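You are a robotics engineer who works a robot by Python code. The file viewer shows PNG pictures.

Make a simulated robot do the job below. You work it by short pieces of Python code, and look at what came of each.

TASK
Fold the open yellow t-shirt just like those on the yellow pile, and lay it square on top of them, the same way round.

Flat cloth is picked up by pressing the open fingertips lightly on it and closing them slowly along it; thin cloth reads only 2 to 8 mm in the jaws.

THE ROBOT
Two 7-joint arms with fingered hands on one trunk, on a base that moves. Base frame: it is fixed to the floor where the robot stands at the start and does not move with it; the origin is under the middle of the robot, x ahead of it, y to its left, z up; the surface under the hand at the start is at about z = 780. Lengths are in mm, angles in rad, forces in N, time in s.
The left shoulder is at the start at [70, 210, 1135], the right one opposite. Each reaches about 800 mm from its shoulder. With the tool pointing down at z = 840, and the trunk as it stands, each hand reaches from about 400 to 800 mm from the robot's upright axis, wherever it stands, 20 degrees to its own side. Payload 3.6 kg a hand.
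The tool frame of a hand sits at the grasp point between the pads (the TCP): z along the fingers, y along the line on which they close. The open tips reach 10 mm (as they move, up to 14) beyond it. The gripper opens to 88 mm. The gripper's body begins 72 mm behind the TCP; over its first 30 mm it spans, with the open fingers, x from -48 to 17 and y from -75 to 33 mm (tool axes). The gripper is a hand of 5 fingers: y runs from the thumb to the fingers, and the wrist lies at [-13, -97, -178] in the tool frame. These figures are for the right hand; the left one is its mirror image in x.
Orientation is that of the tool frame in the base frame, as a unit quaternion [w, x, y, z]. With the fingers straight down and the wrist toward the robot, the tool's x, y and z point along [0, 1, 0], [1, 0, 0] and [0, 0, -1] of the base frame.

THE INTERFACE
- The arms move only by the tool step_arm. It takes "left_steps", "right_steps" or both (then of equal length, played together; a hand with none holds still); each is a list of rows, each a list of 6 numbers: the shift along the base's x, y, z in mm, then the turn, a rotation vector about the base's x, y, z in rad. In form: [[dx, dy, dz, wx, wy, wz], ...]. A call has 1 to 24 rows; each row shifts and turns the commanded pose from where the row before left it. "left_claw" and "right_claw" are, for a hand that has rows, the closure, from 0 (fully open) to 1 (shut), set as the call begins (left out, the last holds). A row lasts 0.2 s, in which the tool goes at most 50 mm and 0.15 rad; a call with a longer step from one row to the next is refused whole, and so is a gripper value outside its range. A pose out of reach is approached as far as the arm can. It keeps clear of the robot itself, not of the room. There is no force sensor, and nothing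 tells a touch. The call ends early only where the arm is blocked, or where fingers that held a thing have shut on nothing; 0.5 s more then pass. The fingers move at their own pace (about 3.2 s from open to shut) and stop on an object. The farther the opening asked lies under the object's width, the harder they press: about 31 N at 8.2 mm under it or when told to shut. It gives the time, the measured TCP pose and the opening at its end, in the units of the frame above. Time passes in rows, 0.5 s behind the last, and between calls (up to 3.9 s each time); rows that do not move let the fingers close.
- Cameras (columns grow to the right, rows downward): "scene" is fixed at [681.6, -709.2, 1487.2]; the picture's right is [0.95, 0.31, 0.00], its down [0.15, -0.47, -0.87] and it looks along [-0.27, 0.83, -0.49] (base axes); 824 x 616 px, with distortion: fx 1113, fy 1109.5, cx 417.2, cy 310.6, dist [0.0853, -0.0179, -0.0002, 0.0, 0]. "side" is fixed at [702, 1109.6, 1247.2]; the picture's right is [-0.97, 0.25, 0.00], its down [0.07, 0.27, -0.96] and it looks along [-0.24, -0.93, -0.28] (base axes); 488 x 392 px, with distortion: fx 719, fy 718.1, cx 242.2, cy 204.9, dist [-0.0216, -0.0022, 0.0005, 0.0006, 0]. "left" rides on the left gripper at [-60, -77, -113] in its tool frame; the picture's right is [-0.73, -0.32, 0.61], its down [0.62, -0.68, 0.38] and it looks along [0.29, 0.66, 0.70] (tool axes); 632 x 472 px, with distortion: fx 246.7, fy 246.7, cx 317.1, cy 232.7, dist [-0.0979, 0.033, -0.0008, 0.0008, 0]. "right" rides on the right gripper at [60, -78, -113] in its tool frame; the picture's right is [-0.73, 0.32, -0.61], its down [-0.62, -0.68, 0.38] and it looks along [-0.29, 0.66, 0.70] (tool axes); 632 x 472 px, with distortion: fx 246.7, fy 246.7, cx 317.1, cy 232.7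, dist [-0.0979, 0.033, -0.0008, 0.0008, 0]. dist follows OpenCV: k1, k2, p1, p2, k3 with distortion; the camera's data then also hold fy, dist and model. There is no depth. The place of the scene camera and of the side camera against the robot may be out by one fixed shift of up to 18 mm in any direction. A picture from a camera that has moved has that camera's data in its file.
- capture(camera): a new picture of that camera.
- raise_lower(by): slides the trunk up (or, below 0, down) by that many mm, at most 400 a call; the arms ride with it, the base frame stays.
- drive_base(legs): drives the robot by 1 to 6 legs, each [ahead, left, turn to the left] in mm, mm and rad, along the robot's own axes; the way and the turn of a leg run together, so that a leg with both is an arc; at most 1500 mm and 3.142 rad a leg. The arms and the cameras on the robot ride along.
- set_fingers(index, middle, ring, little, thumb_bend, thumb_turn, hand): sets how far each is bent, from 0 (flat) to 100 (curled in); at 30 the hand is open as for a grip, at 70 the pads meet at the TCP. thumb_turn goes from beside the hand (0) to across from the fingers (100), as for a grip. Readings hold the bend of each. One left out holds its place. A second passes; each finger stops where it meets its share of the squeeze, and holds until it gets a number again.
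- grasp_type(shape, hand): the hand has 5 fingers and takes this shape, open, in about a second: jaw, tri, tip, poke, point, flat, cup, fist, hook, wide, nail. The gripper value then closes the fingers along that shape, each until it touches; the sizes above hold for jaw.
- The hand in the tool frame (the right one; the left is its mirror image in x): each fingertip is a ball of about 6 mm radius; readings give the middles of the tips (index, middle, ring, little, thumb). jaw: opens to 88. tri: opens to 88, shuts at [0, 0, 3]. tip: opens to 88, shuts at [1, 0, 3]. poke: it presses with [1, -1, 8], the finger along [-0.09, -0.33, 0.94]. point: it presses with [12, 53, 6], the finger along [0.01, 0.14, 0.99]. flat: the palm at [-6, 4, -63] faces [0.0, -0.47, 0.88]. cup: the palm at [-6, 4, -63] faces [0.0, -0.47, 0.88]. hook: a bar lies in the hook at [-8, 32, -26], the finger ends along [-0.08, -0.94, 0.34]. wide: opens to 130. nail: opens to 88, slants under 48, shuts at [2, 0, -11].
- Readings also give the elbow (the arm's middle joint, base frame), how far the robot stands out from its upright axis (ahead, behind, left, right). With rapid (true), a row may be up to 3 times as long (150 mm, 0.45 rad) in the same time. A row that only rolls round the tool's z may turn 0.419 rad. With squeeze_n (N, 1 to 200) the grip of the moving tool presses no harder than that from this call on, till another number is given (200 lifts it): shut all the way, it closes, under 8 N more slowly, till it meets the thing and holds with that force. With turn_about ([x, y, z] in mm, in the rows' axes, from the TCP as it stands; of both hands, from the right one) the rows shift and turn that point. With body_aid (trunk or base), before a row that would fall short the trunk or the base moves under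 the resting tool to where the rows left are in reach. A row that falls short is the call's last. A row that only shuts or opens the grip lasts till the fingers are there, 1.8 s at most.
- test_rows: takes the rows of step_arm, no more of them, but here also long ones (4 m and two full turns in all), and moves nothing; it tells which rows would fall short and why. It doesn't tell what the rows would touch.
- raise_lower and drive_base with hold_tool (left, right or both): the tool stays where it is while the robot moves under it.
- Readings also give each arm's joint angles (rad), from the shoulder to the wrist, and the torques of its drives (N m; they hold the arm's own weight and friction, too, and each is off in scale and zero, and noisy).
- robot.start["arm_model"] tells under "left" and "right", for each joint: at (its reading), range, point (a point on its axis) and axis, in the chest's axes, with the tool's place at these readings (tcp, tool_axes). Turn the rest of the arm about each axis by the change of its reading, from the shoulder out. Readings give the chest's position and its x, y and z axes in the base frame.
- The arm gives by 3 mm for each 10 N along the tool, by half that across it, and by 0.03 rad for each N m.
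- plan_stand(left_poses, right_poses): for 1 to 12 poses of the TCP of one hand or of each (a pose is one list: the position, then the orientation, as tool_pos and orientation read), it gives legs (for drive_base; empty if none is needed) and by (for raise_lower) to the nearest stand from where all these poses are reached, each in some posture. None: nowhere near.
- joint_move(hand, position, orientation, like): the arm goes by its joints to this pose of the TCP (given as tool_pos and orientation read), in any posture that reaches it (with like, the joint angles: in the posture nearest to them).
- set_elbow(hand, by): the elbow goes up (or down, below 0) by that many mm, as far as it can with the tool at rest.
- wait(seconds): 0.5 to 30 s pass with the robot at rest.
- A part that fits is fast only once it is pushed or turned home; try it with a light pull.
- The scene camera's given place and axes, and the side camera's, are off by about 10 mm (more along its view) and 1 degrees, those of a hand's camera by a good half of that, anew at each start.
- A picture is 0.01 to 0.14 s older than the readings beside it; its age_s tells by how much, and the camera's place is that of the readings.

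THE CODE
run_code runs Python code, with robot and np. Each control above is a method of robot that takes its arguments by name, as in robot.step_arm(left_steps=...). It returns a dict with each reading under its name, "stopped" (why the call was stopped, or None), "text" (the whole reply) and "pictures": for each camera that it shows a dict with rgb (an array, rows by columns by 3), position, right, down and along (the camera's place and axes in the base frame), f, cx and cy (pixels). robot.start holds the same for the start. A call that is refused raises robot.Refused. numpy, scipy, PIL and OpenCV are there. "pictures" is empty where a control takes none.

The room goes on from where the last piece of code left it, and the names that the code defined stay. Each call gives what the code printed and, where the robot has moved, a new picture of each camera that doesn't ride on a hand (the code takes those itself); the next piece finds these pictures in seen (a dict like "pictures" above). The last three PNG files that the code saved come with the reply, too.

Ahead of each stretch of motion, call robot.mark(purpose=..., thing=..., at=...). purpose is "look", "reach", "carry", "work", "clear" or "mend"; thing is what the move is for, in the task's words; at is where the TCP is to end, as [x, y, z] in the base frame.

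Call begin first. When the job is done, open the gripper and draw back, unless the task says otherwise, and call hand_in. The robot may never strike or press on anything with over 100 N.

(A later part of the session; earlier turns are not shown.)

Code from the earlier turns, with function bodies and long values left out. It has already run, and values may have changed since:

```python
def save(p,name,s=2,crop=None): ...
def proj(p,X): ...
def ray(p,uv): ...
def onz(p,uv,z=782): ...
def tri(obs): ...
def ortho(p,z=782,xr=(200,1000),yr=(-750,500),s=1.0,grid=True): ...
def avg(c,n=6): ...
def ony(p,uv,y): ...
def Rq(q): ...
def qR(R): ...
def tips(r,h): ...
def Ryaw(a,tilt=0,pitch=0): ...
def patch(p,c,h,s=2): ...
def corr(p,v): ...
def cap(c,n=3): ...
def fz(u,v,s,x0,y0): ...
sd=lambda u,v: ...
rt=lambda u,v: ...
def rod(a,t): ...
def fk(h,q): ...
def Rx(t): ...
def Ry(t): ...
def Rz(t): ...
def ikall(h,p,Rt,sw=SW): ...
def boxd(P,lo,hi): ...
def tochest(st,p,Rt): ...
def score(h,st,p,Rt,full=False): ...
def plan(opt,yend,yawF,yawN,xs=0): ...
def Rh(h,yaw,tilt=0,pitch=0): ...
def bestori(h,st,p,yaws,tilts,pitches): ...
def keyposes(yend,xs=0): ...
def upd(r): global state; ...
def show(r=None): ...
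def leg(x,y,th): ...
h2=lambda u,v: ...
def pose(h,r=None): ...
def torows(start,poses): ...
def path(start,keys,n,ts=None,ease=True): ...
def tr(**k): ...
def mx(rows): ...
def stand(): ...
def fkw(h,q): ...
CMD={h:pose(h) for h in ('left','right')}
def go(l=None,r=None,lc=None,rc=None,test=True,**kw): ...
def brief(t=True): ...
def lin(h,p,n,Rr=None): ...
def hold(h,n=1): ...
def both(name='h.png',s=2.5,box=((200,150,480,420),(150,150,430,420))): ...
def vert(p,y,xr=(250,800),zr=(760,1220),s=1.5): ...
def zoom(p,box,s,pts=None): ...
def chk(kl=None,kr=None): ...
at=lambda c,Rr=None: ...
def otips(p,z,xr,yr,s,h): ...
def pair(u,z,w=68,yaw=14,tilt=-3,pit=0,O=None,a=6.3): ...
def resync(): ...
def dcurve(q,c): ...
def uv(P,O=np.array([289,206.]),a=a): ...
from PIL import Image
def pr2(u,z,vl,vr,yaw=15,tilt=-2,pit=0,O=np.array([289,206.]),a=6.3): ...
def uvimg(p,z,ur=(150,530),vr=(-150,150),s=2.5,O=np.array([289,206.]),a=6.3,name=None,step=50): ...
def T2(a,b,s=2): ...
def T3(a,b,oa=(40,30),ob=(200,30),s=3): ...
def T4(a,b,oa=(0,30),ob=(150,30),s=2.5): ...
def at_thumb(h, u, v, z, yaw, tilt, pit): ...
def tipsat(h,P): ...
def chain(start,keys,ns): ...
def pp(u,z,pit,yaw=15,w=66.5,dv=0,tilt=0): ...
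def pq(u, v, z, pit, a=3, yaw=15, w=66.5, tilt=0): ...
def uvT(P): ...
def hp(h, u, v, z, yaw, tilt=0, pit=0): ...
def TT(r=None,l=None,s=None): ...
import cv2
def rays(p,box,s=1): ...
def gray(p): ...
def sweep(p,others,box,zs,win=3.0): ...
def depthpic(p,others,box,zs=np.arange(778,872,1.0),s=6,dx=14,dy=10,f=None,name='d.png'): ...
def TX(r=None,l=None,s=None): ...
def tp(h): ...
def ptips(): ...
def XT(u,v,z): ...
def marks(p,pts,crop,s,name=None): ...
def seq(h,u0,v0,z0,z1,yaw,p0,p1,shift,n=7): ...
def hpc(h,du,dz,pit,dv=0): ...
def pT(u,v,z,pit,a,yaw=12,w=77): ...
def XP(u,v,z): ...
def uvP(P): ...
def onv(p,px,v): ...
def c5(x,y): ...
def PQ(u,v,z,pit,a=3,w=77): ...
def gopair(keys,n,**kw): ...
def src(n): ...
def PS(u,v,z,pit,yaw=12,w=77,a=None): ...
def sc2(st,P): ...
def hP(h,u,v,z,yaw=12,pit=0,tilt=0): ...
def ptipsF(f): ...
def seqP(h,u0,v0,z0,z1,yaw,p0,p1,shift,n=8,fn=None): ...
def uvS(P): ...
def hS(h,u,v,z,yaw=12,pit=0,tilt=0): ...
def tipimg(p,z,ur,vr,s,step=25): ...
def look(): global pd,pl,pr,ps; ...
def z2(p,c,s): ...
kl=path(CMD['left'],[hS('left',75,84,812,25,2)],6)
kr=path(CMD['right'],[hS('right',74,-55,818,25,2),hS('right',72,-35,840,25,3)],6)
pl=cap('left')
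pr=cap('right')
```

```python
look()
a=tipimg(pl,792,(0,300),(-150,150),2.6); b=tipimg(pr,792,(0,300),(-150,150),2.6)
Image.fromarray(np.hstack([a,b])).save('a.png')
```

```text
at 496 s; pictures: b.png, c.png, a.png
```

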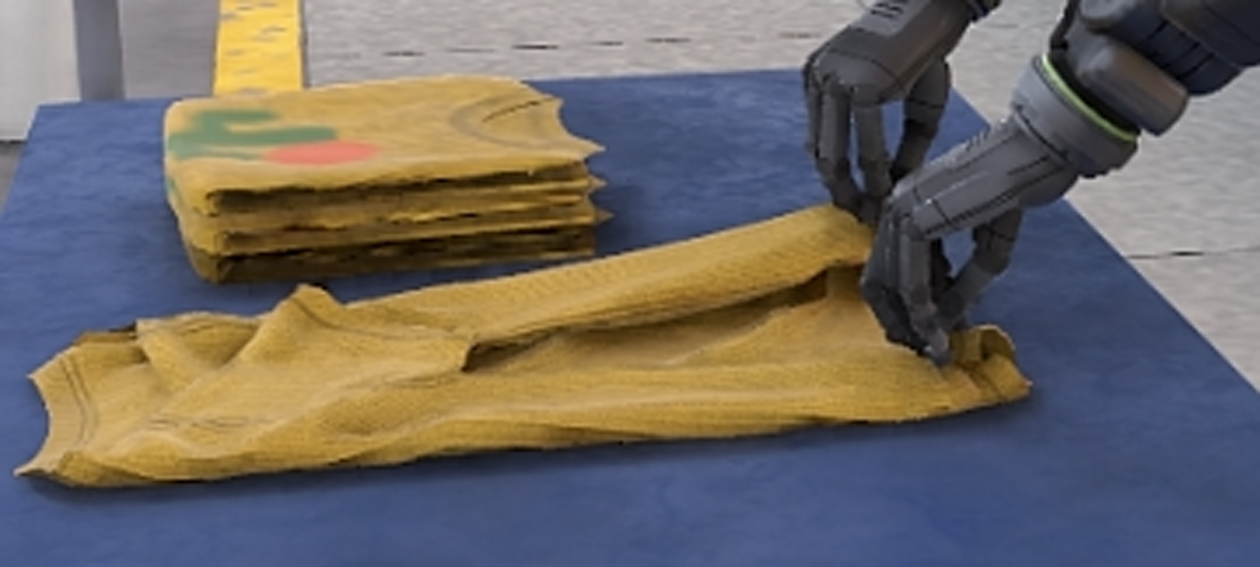

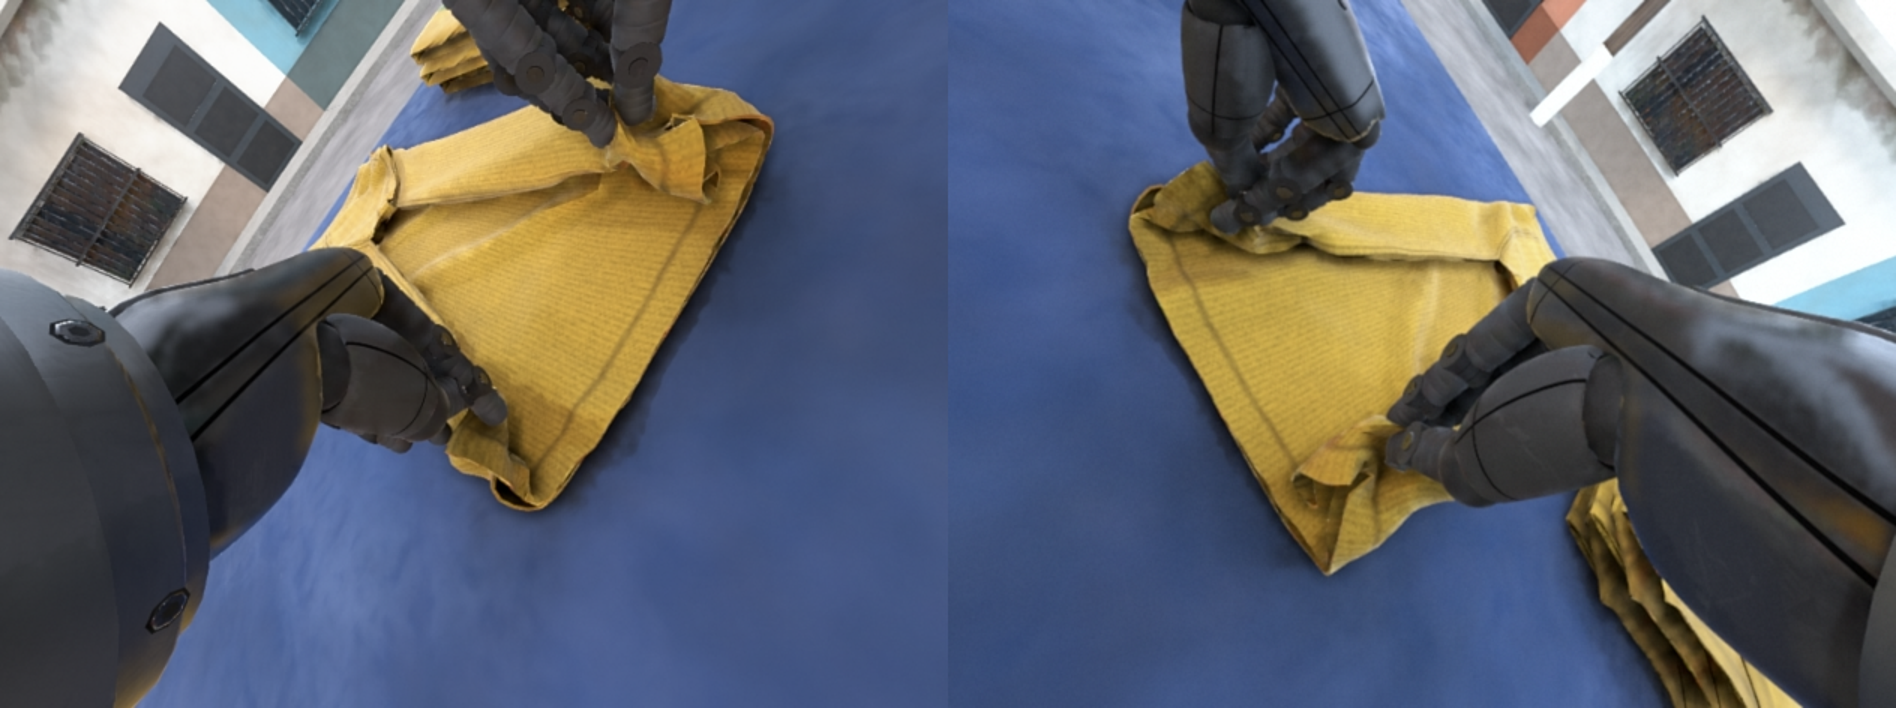

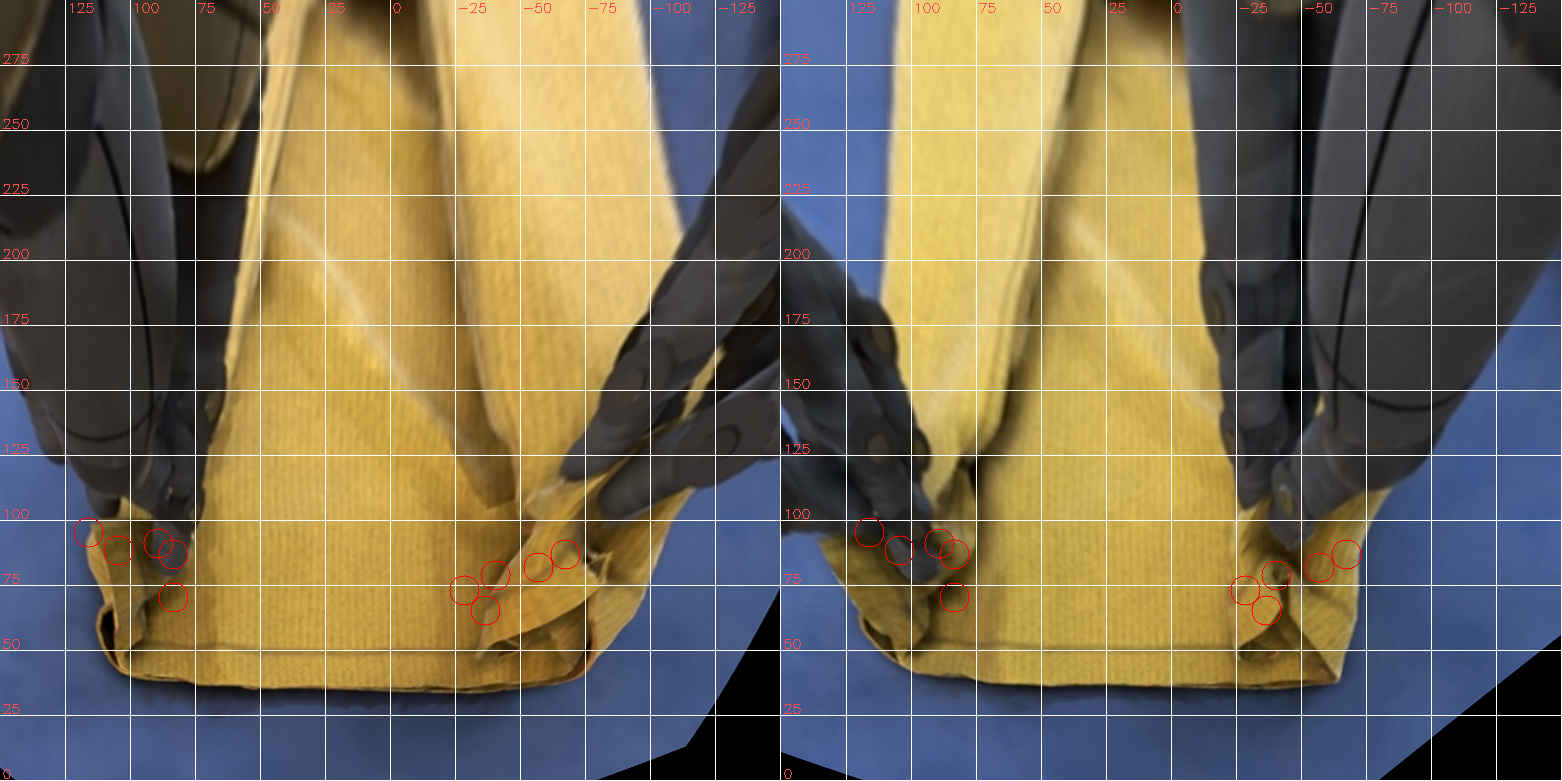

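```python
kr=path(CMD['right'],[hS('right',88,-30,866,25,3)],4)
go(None,kr)
look()
Image.fromarray(np.hstack([z2(pr,(140,190,380,430),3.5),z2(pl,(330,0,570,240),3.5)])).save('a.png')
```

```text
left [362.5  18.1 810.7] err [ 2.   0.3 -1.3] rot [0.002 0.003 0.003] w 0.0 tipz [811.3 810.8 810.4 820.7 813.8]
    bend [74.0, 68.0, 71.0, 71.0, 76.0, 100.0] tq [7.85, 2.54, 2.69, 2.38, -0.25, 0.29, 0.1]
right [378.7 -94.9 866.2] err [-0.7  0.5  0.2] rot [-0.001  0.004  0.004] w 0.0 tipz [862.4 863.5 866.  876.4 862.7]
    bend [70.0, 70.0, 72.0, 72.0, 70.0, 100.0] tq [11.55, -1.37, 5.51, 4.06, -0.28, 0.18, -0.04]
t 497.3 chest [-55.8, -143.4, 1247.7]
at 498 s; pictures: scene, side, b.png, c.png, a.png
```

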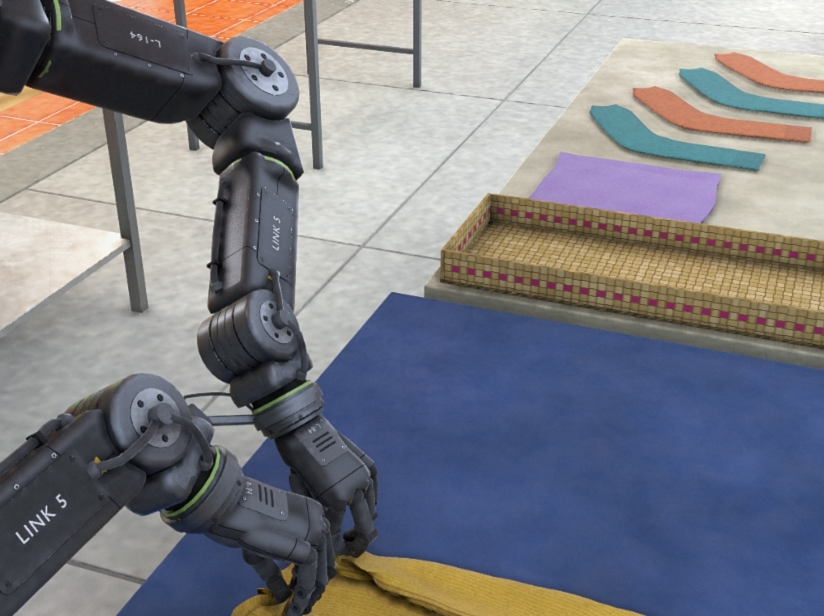

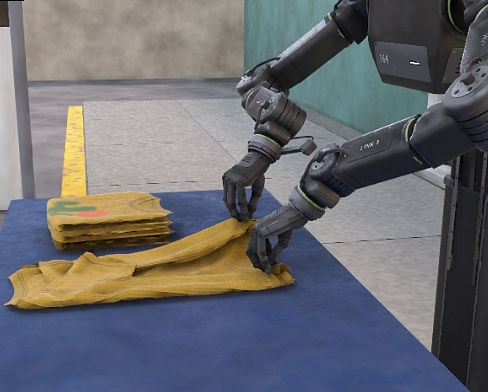

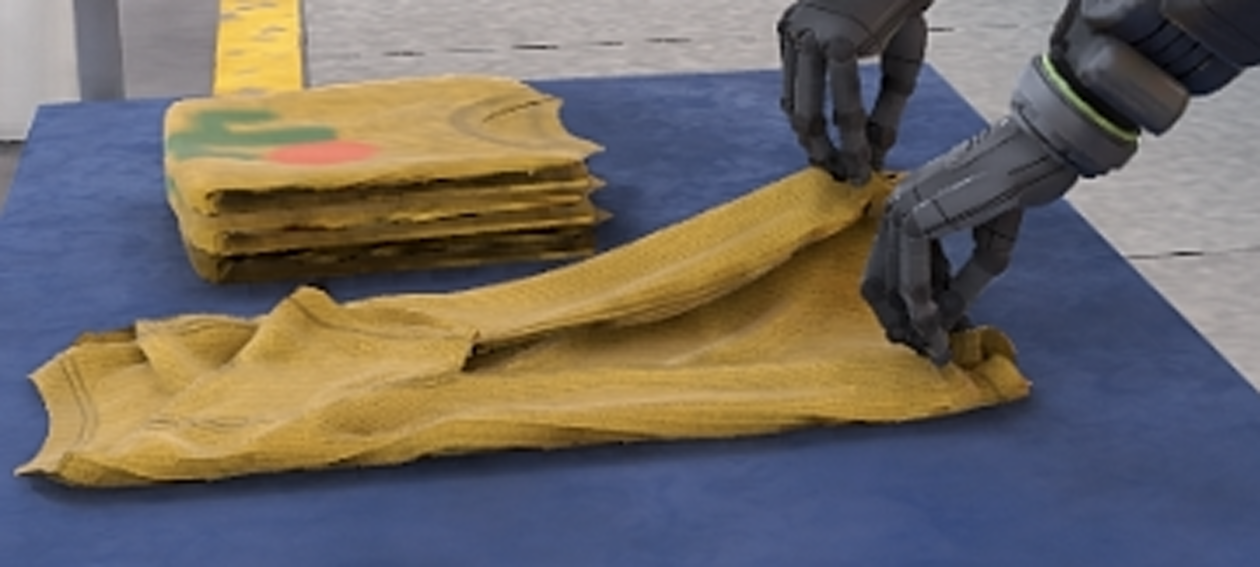

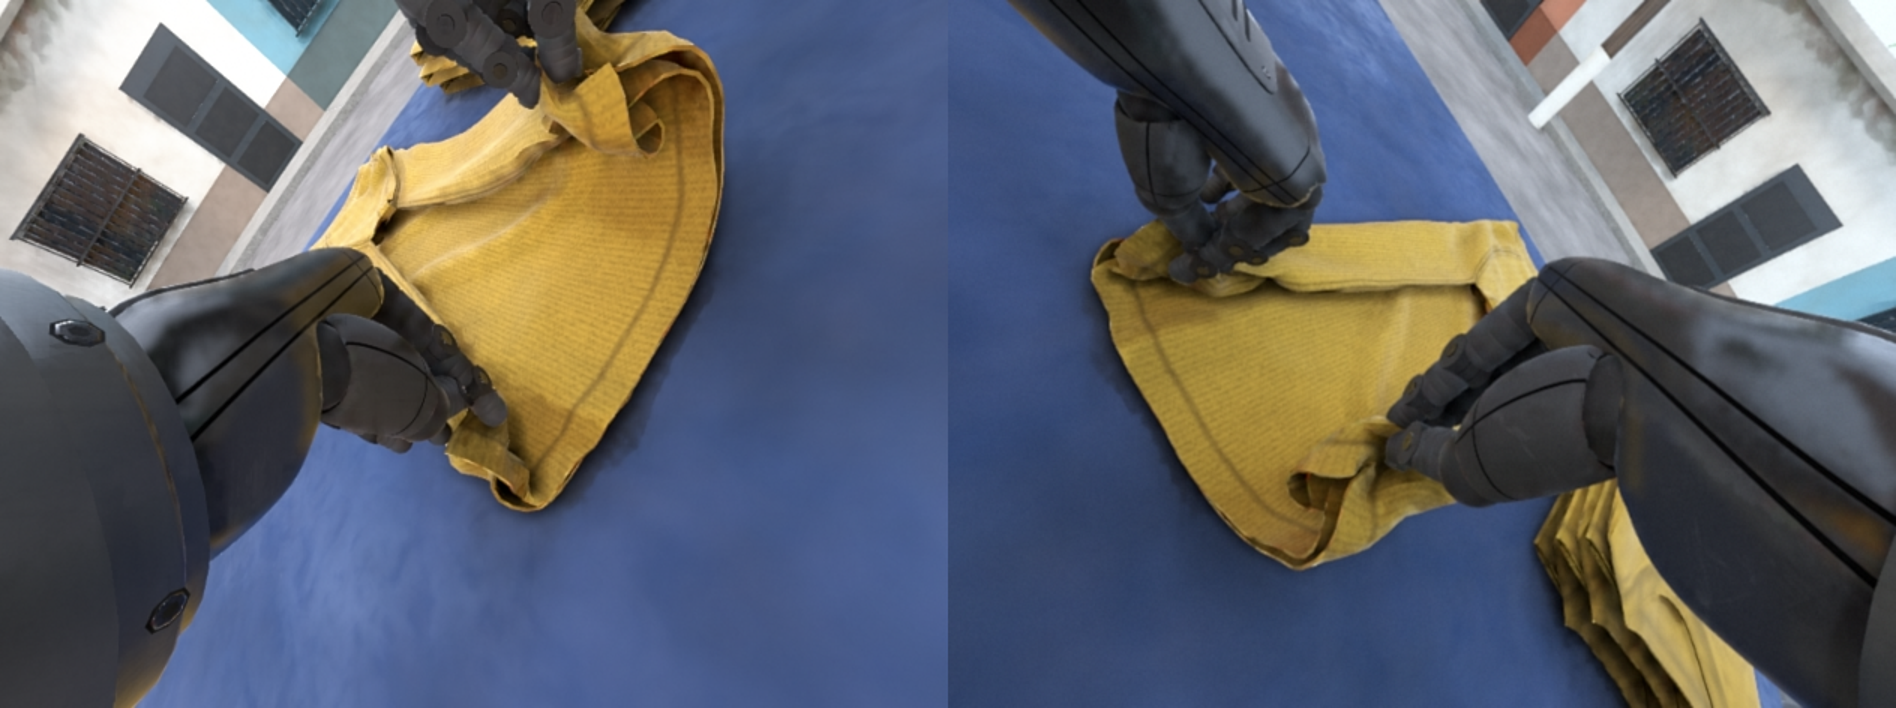

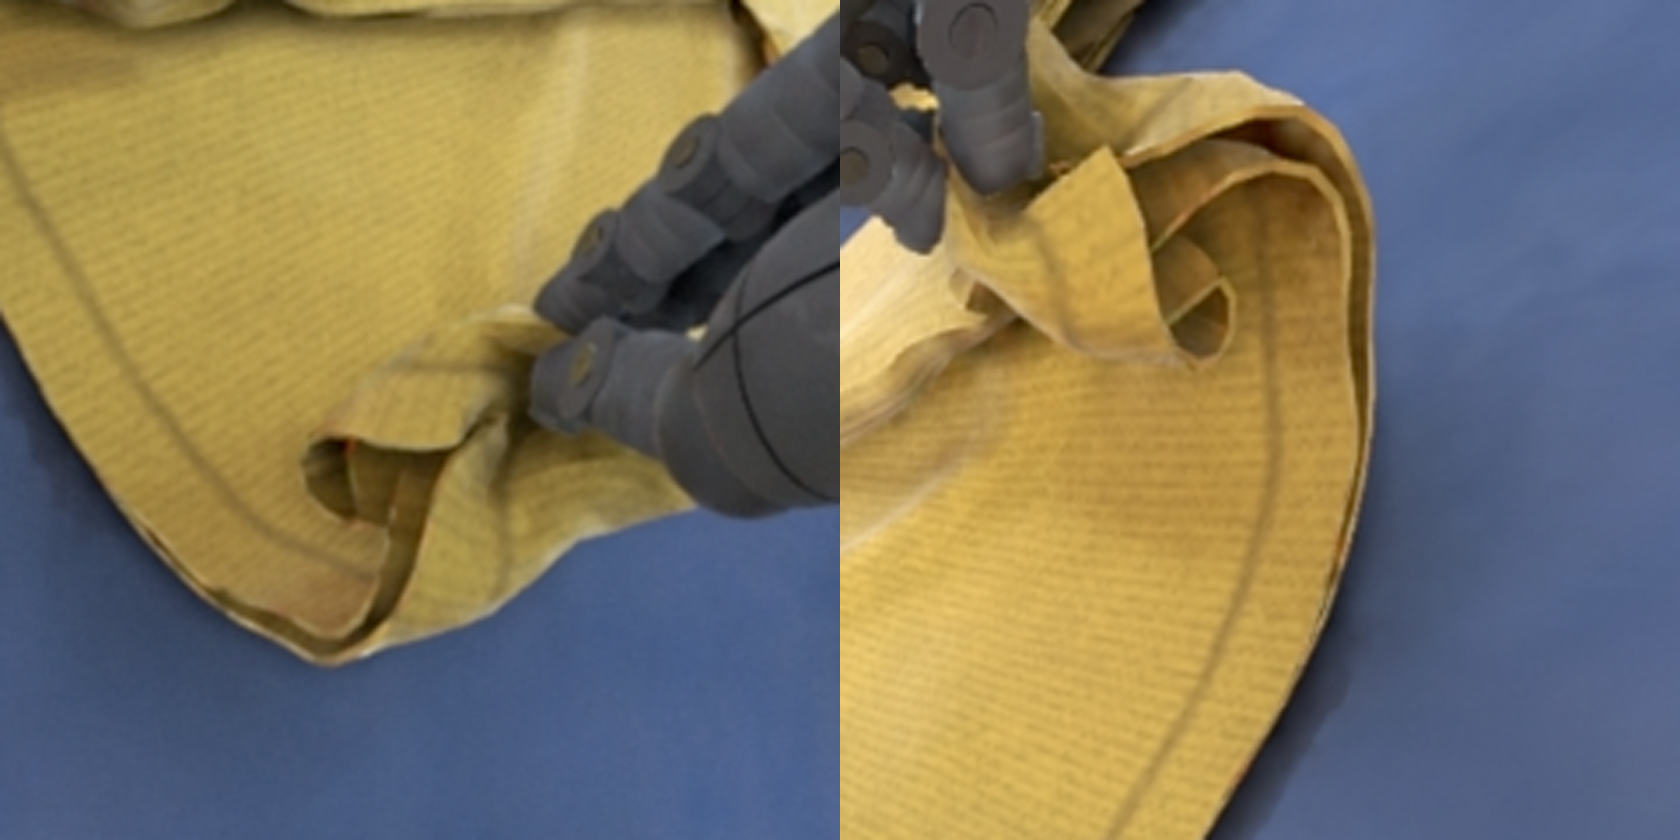

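```python
pl=cap('left',6)
im=np.uint8(pl['rgb'])[10:150,260:490]; im=np.uint8(255*np.clip(im/235.,0,1)**1.1)
Image.fromarray(cv2.resize(im,None,fx=8,fy=8,interpolation=cv2.INTER_LANCZOS4)).save('a.png')
pd=cap('side',6)
save(pd,'b.png',10,(130,205,290,295))
```

```text
at 498 s; pictures: a.png, b.png
```

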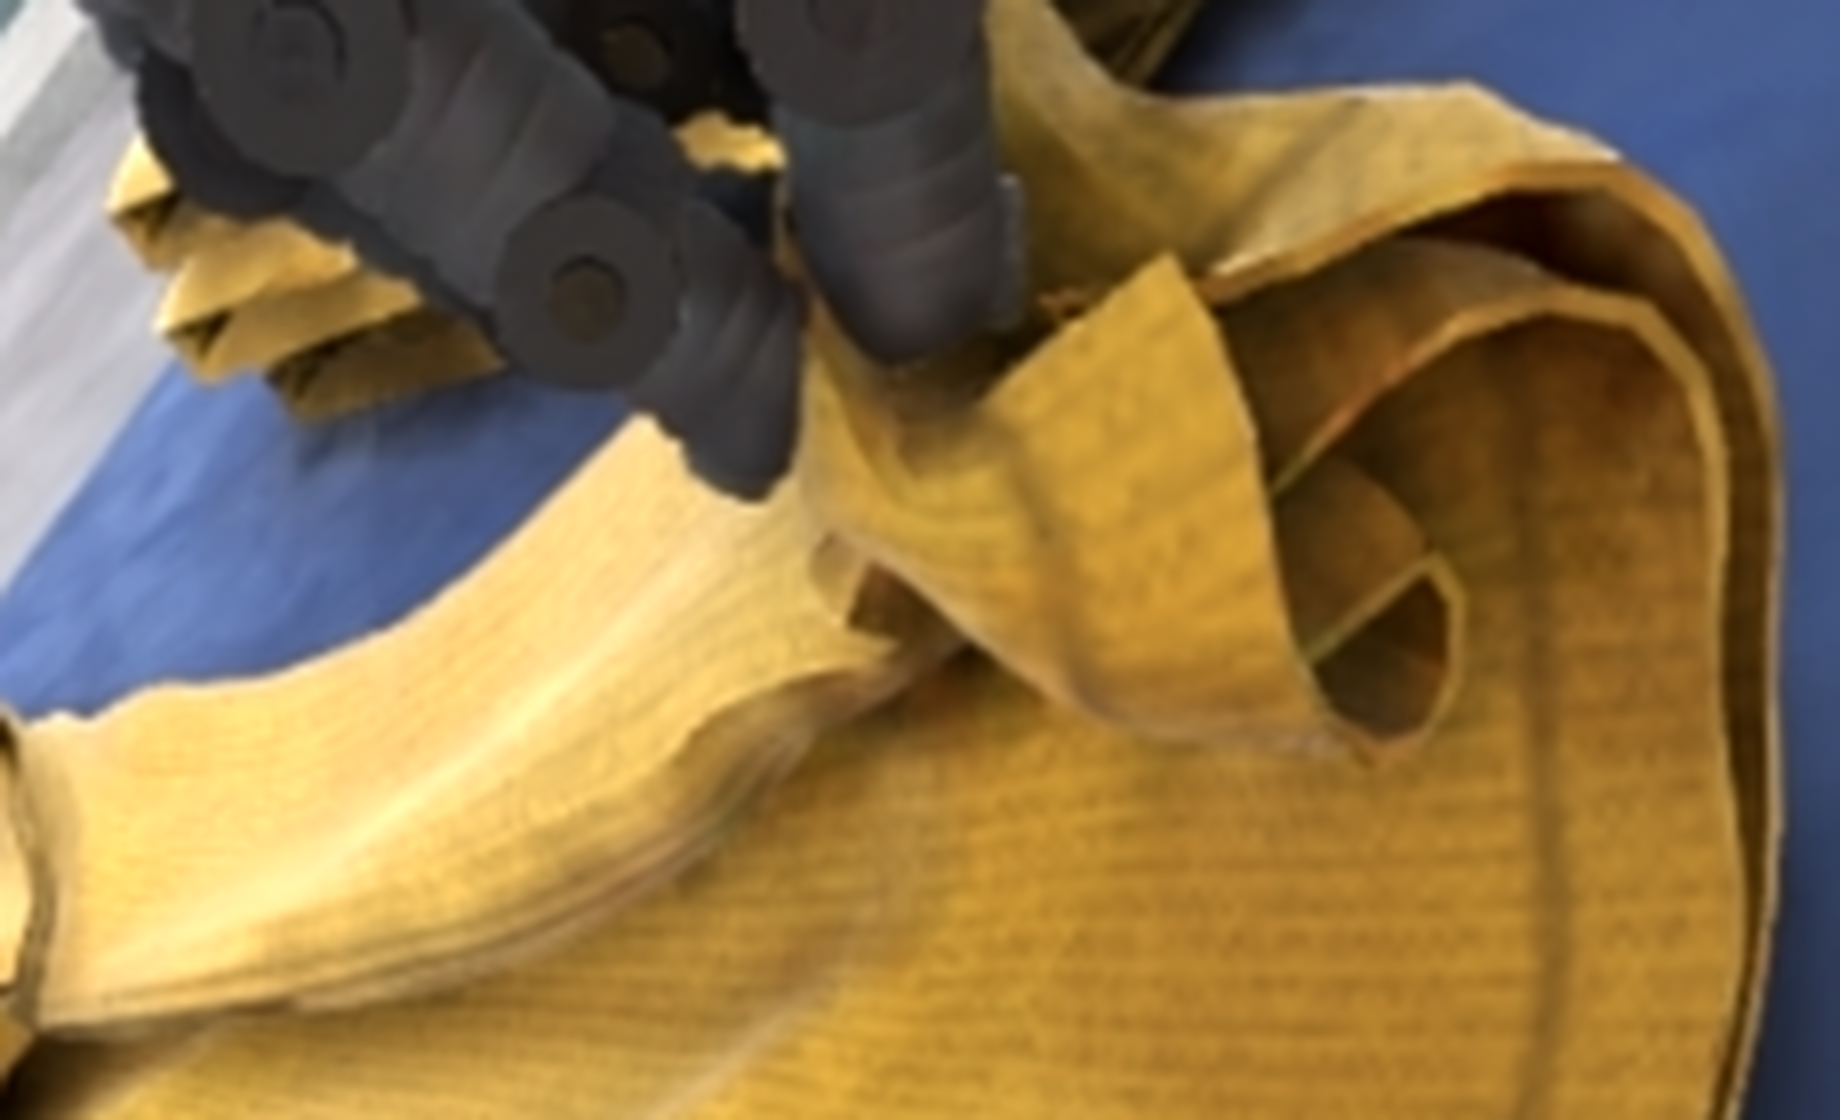

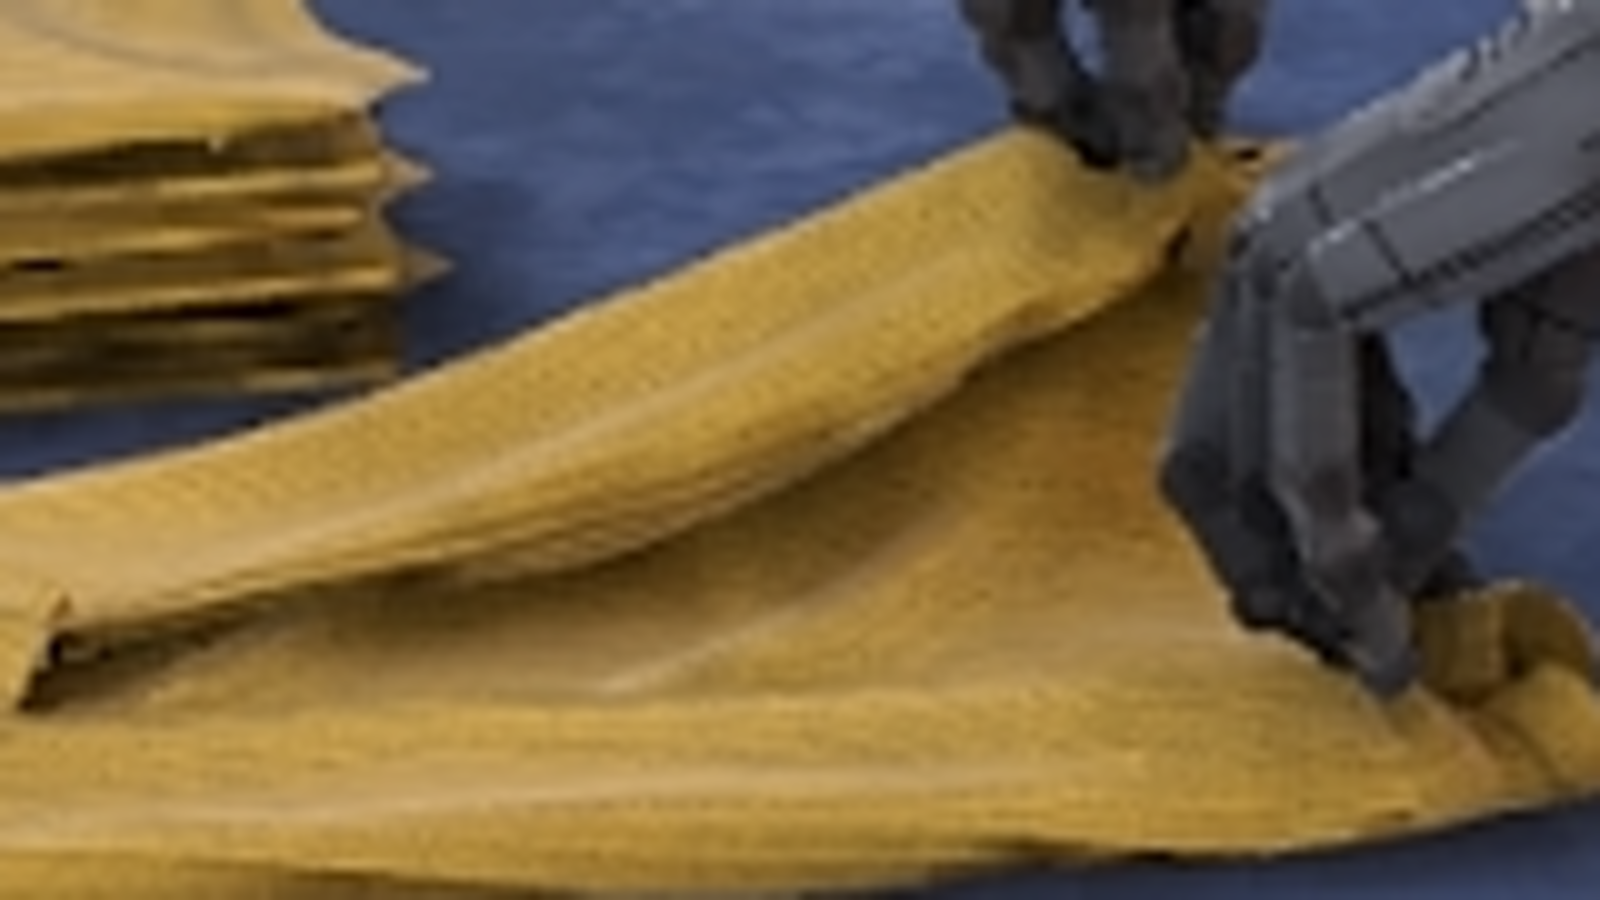

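```python
kr=path(CMD['right'],[hS('right',86,-58,860,25,3),hS('right',83,-72,846,25,3)],5)
go(None,kr)
robot.mark(purpose='clear',thing='right hem flap of the yellow t-shirt',at=list(map(float,hS('right',75,-100,875,25,3)[0])))
kr=hold('right',5)+path(CMD['right'],[hS('right',75,-100,872,25,3)],4)
go(None,kr,rc=0.62)
look()
a=tipimg(pl,792,(0,300),(-150,150),2.6); b=tipimg(pr,792,(0,300),(-150,150),2.6)
Image.fromarray(np.hstack([a,b])).save('a.png')
```

```text
left [362.5  18.1 810.7] err [ 2.   0.3 -1.3] rot [0.002 0.003 0.003] w 0.0 tipz [810.1 810.8 810.4 820.7 813.8]
    bend [74.0, 68.0, 71.0, 71.0, 76.0, 100.0] tq [7.79, 2.18, 2.6, 2.14, -0.25, 0.27, 0.09]
right [ 376.8 -137.4  846.2] err [0.1 0.2 0.2] rot [0.001 0.003 0.004] w 0.0 tipz [842.5 843.5 846.  856.4 842.6]
    bend [70.0, 70.0, 72.0, 72.0, 70.0, 100.0] tq [9.97, 1.04, 4.99, 4.16, -0.44, 0.24, 0.0]
t 499.3 chest [-55.8, -143.6, 1247.9]
left [362.5  17.9 810.7] err [ 2.   0.1 -1.3] rot [0.002 0.003 0.003] w 0.0 tipz [810.1 810.8 810.4 820.7 813.8]
    bend [74.0, 68.0, 71.0, 71.0, 76.0, 100.0] tq [7.95, 2.03, 2.4, 2.15, -0.24, 0.26, 0.09]
right [ 369.7 -165.6  872.1] err [-0.4  0.3  0.1] rot [0.001 0.003 0.004] w 34.8 tipz [870.8 869.8 873.1 883.5 868.7]
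    bend [55.0, 55.0, 55.0, 55.0, 54.0, 100.0] tq [10.55, 1.46, 5.38, 4.11, -0.33, 0.16, -0.01]
t 502.4 chest [-56.0, -144.0, 1247.9]
at 502 s; pictures: scene, side, b.png, c.png, a.png
```

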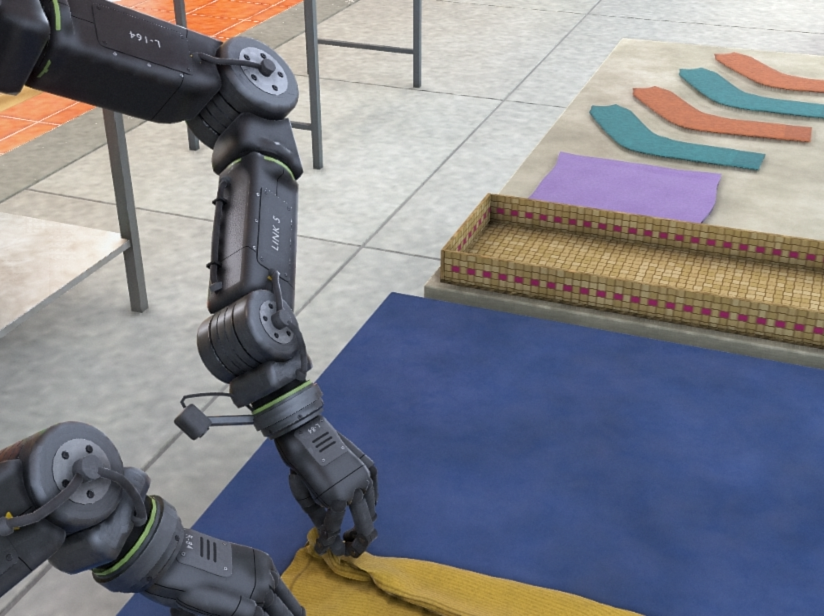

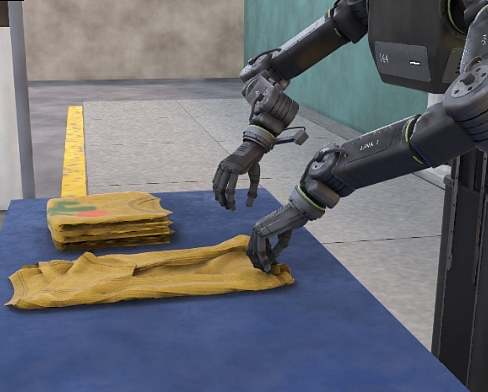

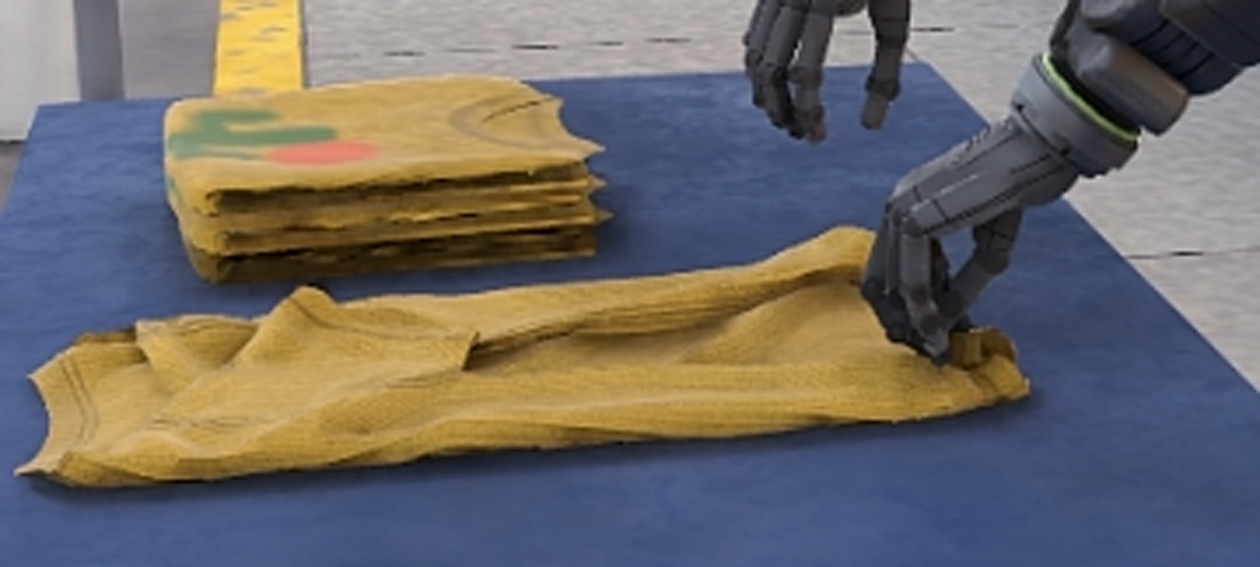

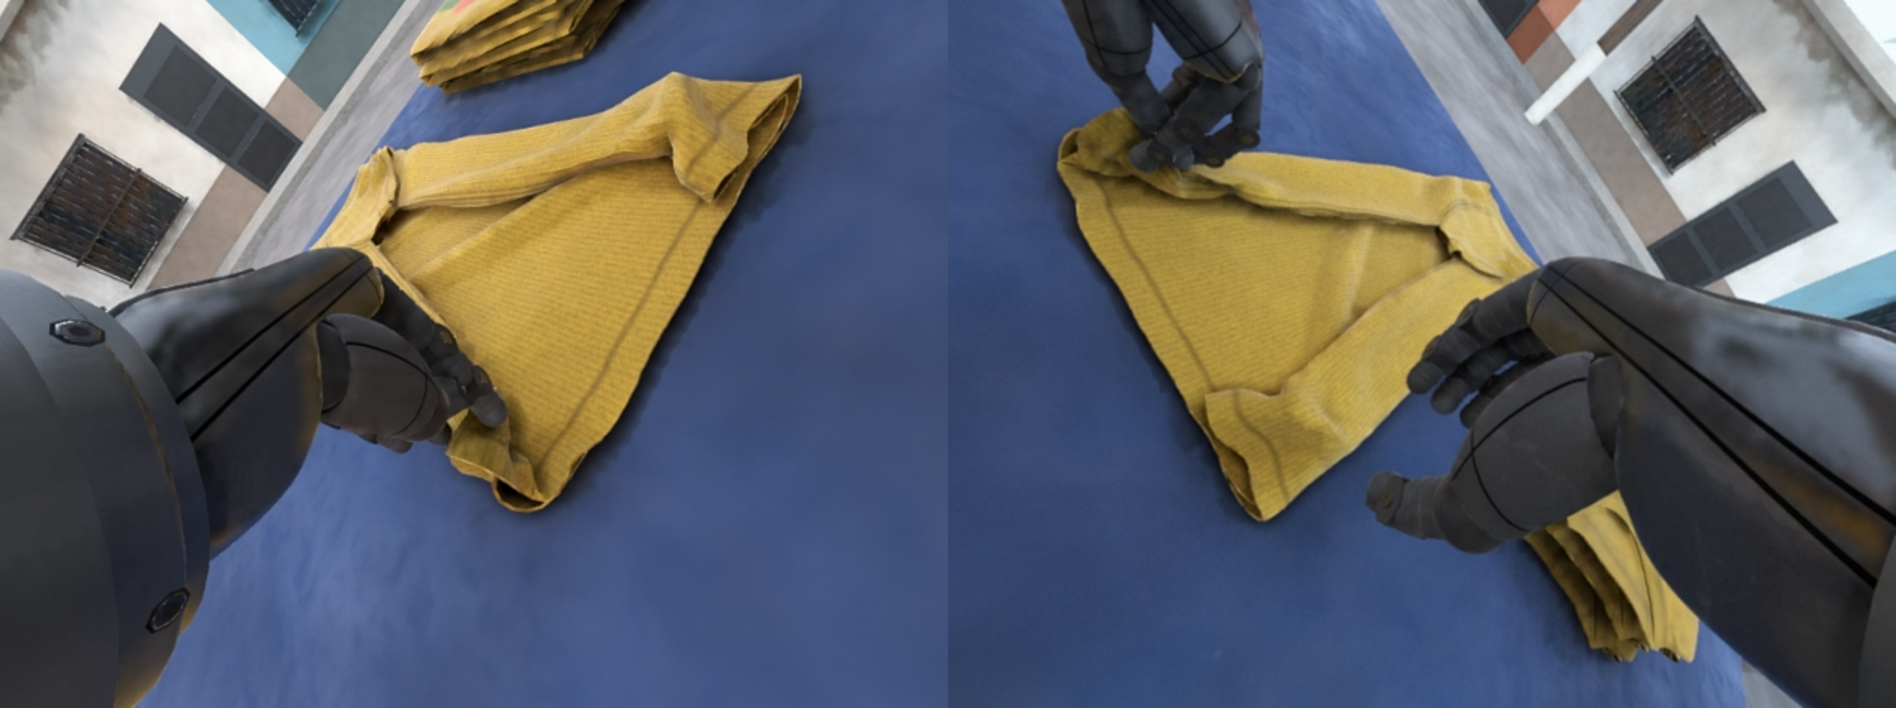

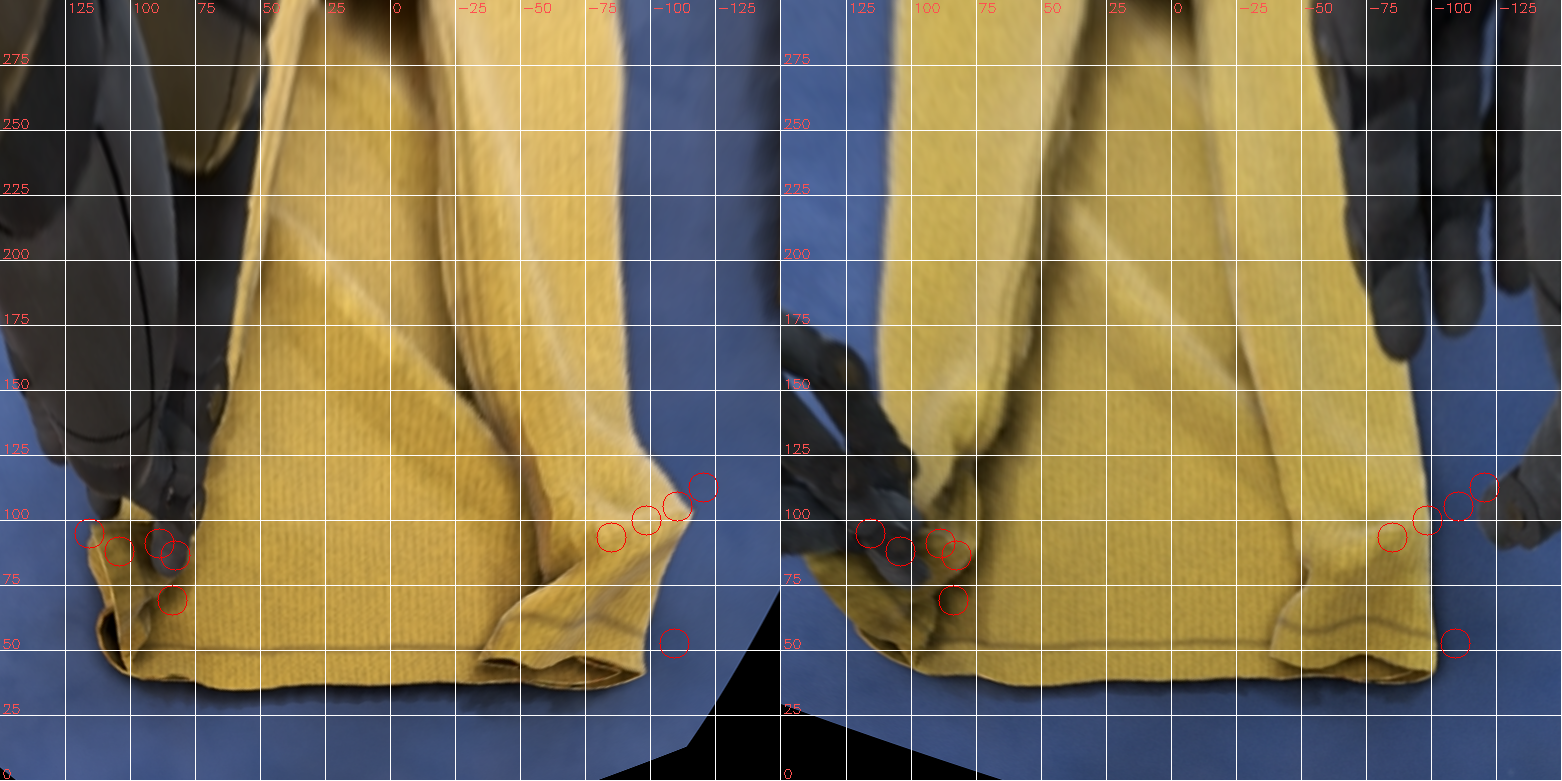

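```python
robot.mark(purpose='work',thing='left hem flap of the yellow t-shirt',at=list(map(float,hS('left',73,22,806,10,2)[0])))
kl=path(CMD['left'],[hS('left',76,60,826,20,2),hS('left',73,24,814,10,2)],8)
print(chk(kl,None))
go(kl,None)
look()
a=tipimg(pl,792,(0,300),(-150,150),2.6); b=tipimg(pr,792,(0,300),(-150,150),2.6)
Image.fromarray(np.hstack([a,b])).save('a.png')
```

```text
every row is in reach
left [363.5 -42.6 812.7] err [ 1.9 -0.4 -1.3] rot [0.002 0.004 0.001] w 0.0 tipz [812.1 812.8 812.4 822.8 815.8]
    bend [74.0, 68.0, 71.0, 71.0, 76.0, 100.0] tq [7.93, 1.25, 2.59, 2.5, -0.37, 0.0, 0.1]
right [ 369.7 -166.1  872.3] err [-0.4 -0.2  0.3] rot [0.001 0.003 0.004] w 34.8 tipz [871.  870.  873.3 883.7 868.9]
    bend [55.0, 55.0, 55.0, 55.0, 54.0, 100.0] tq [10.77, 1.52, 5.06, 3.68, -0.33, 0.3, -0.03]
t 504.4 chest [-55.9, -144.3, 1247.8]
at 505 s; pictures: scene, side, b.png, c.png, a.png
```

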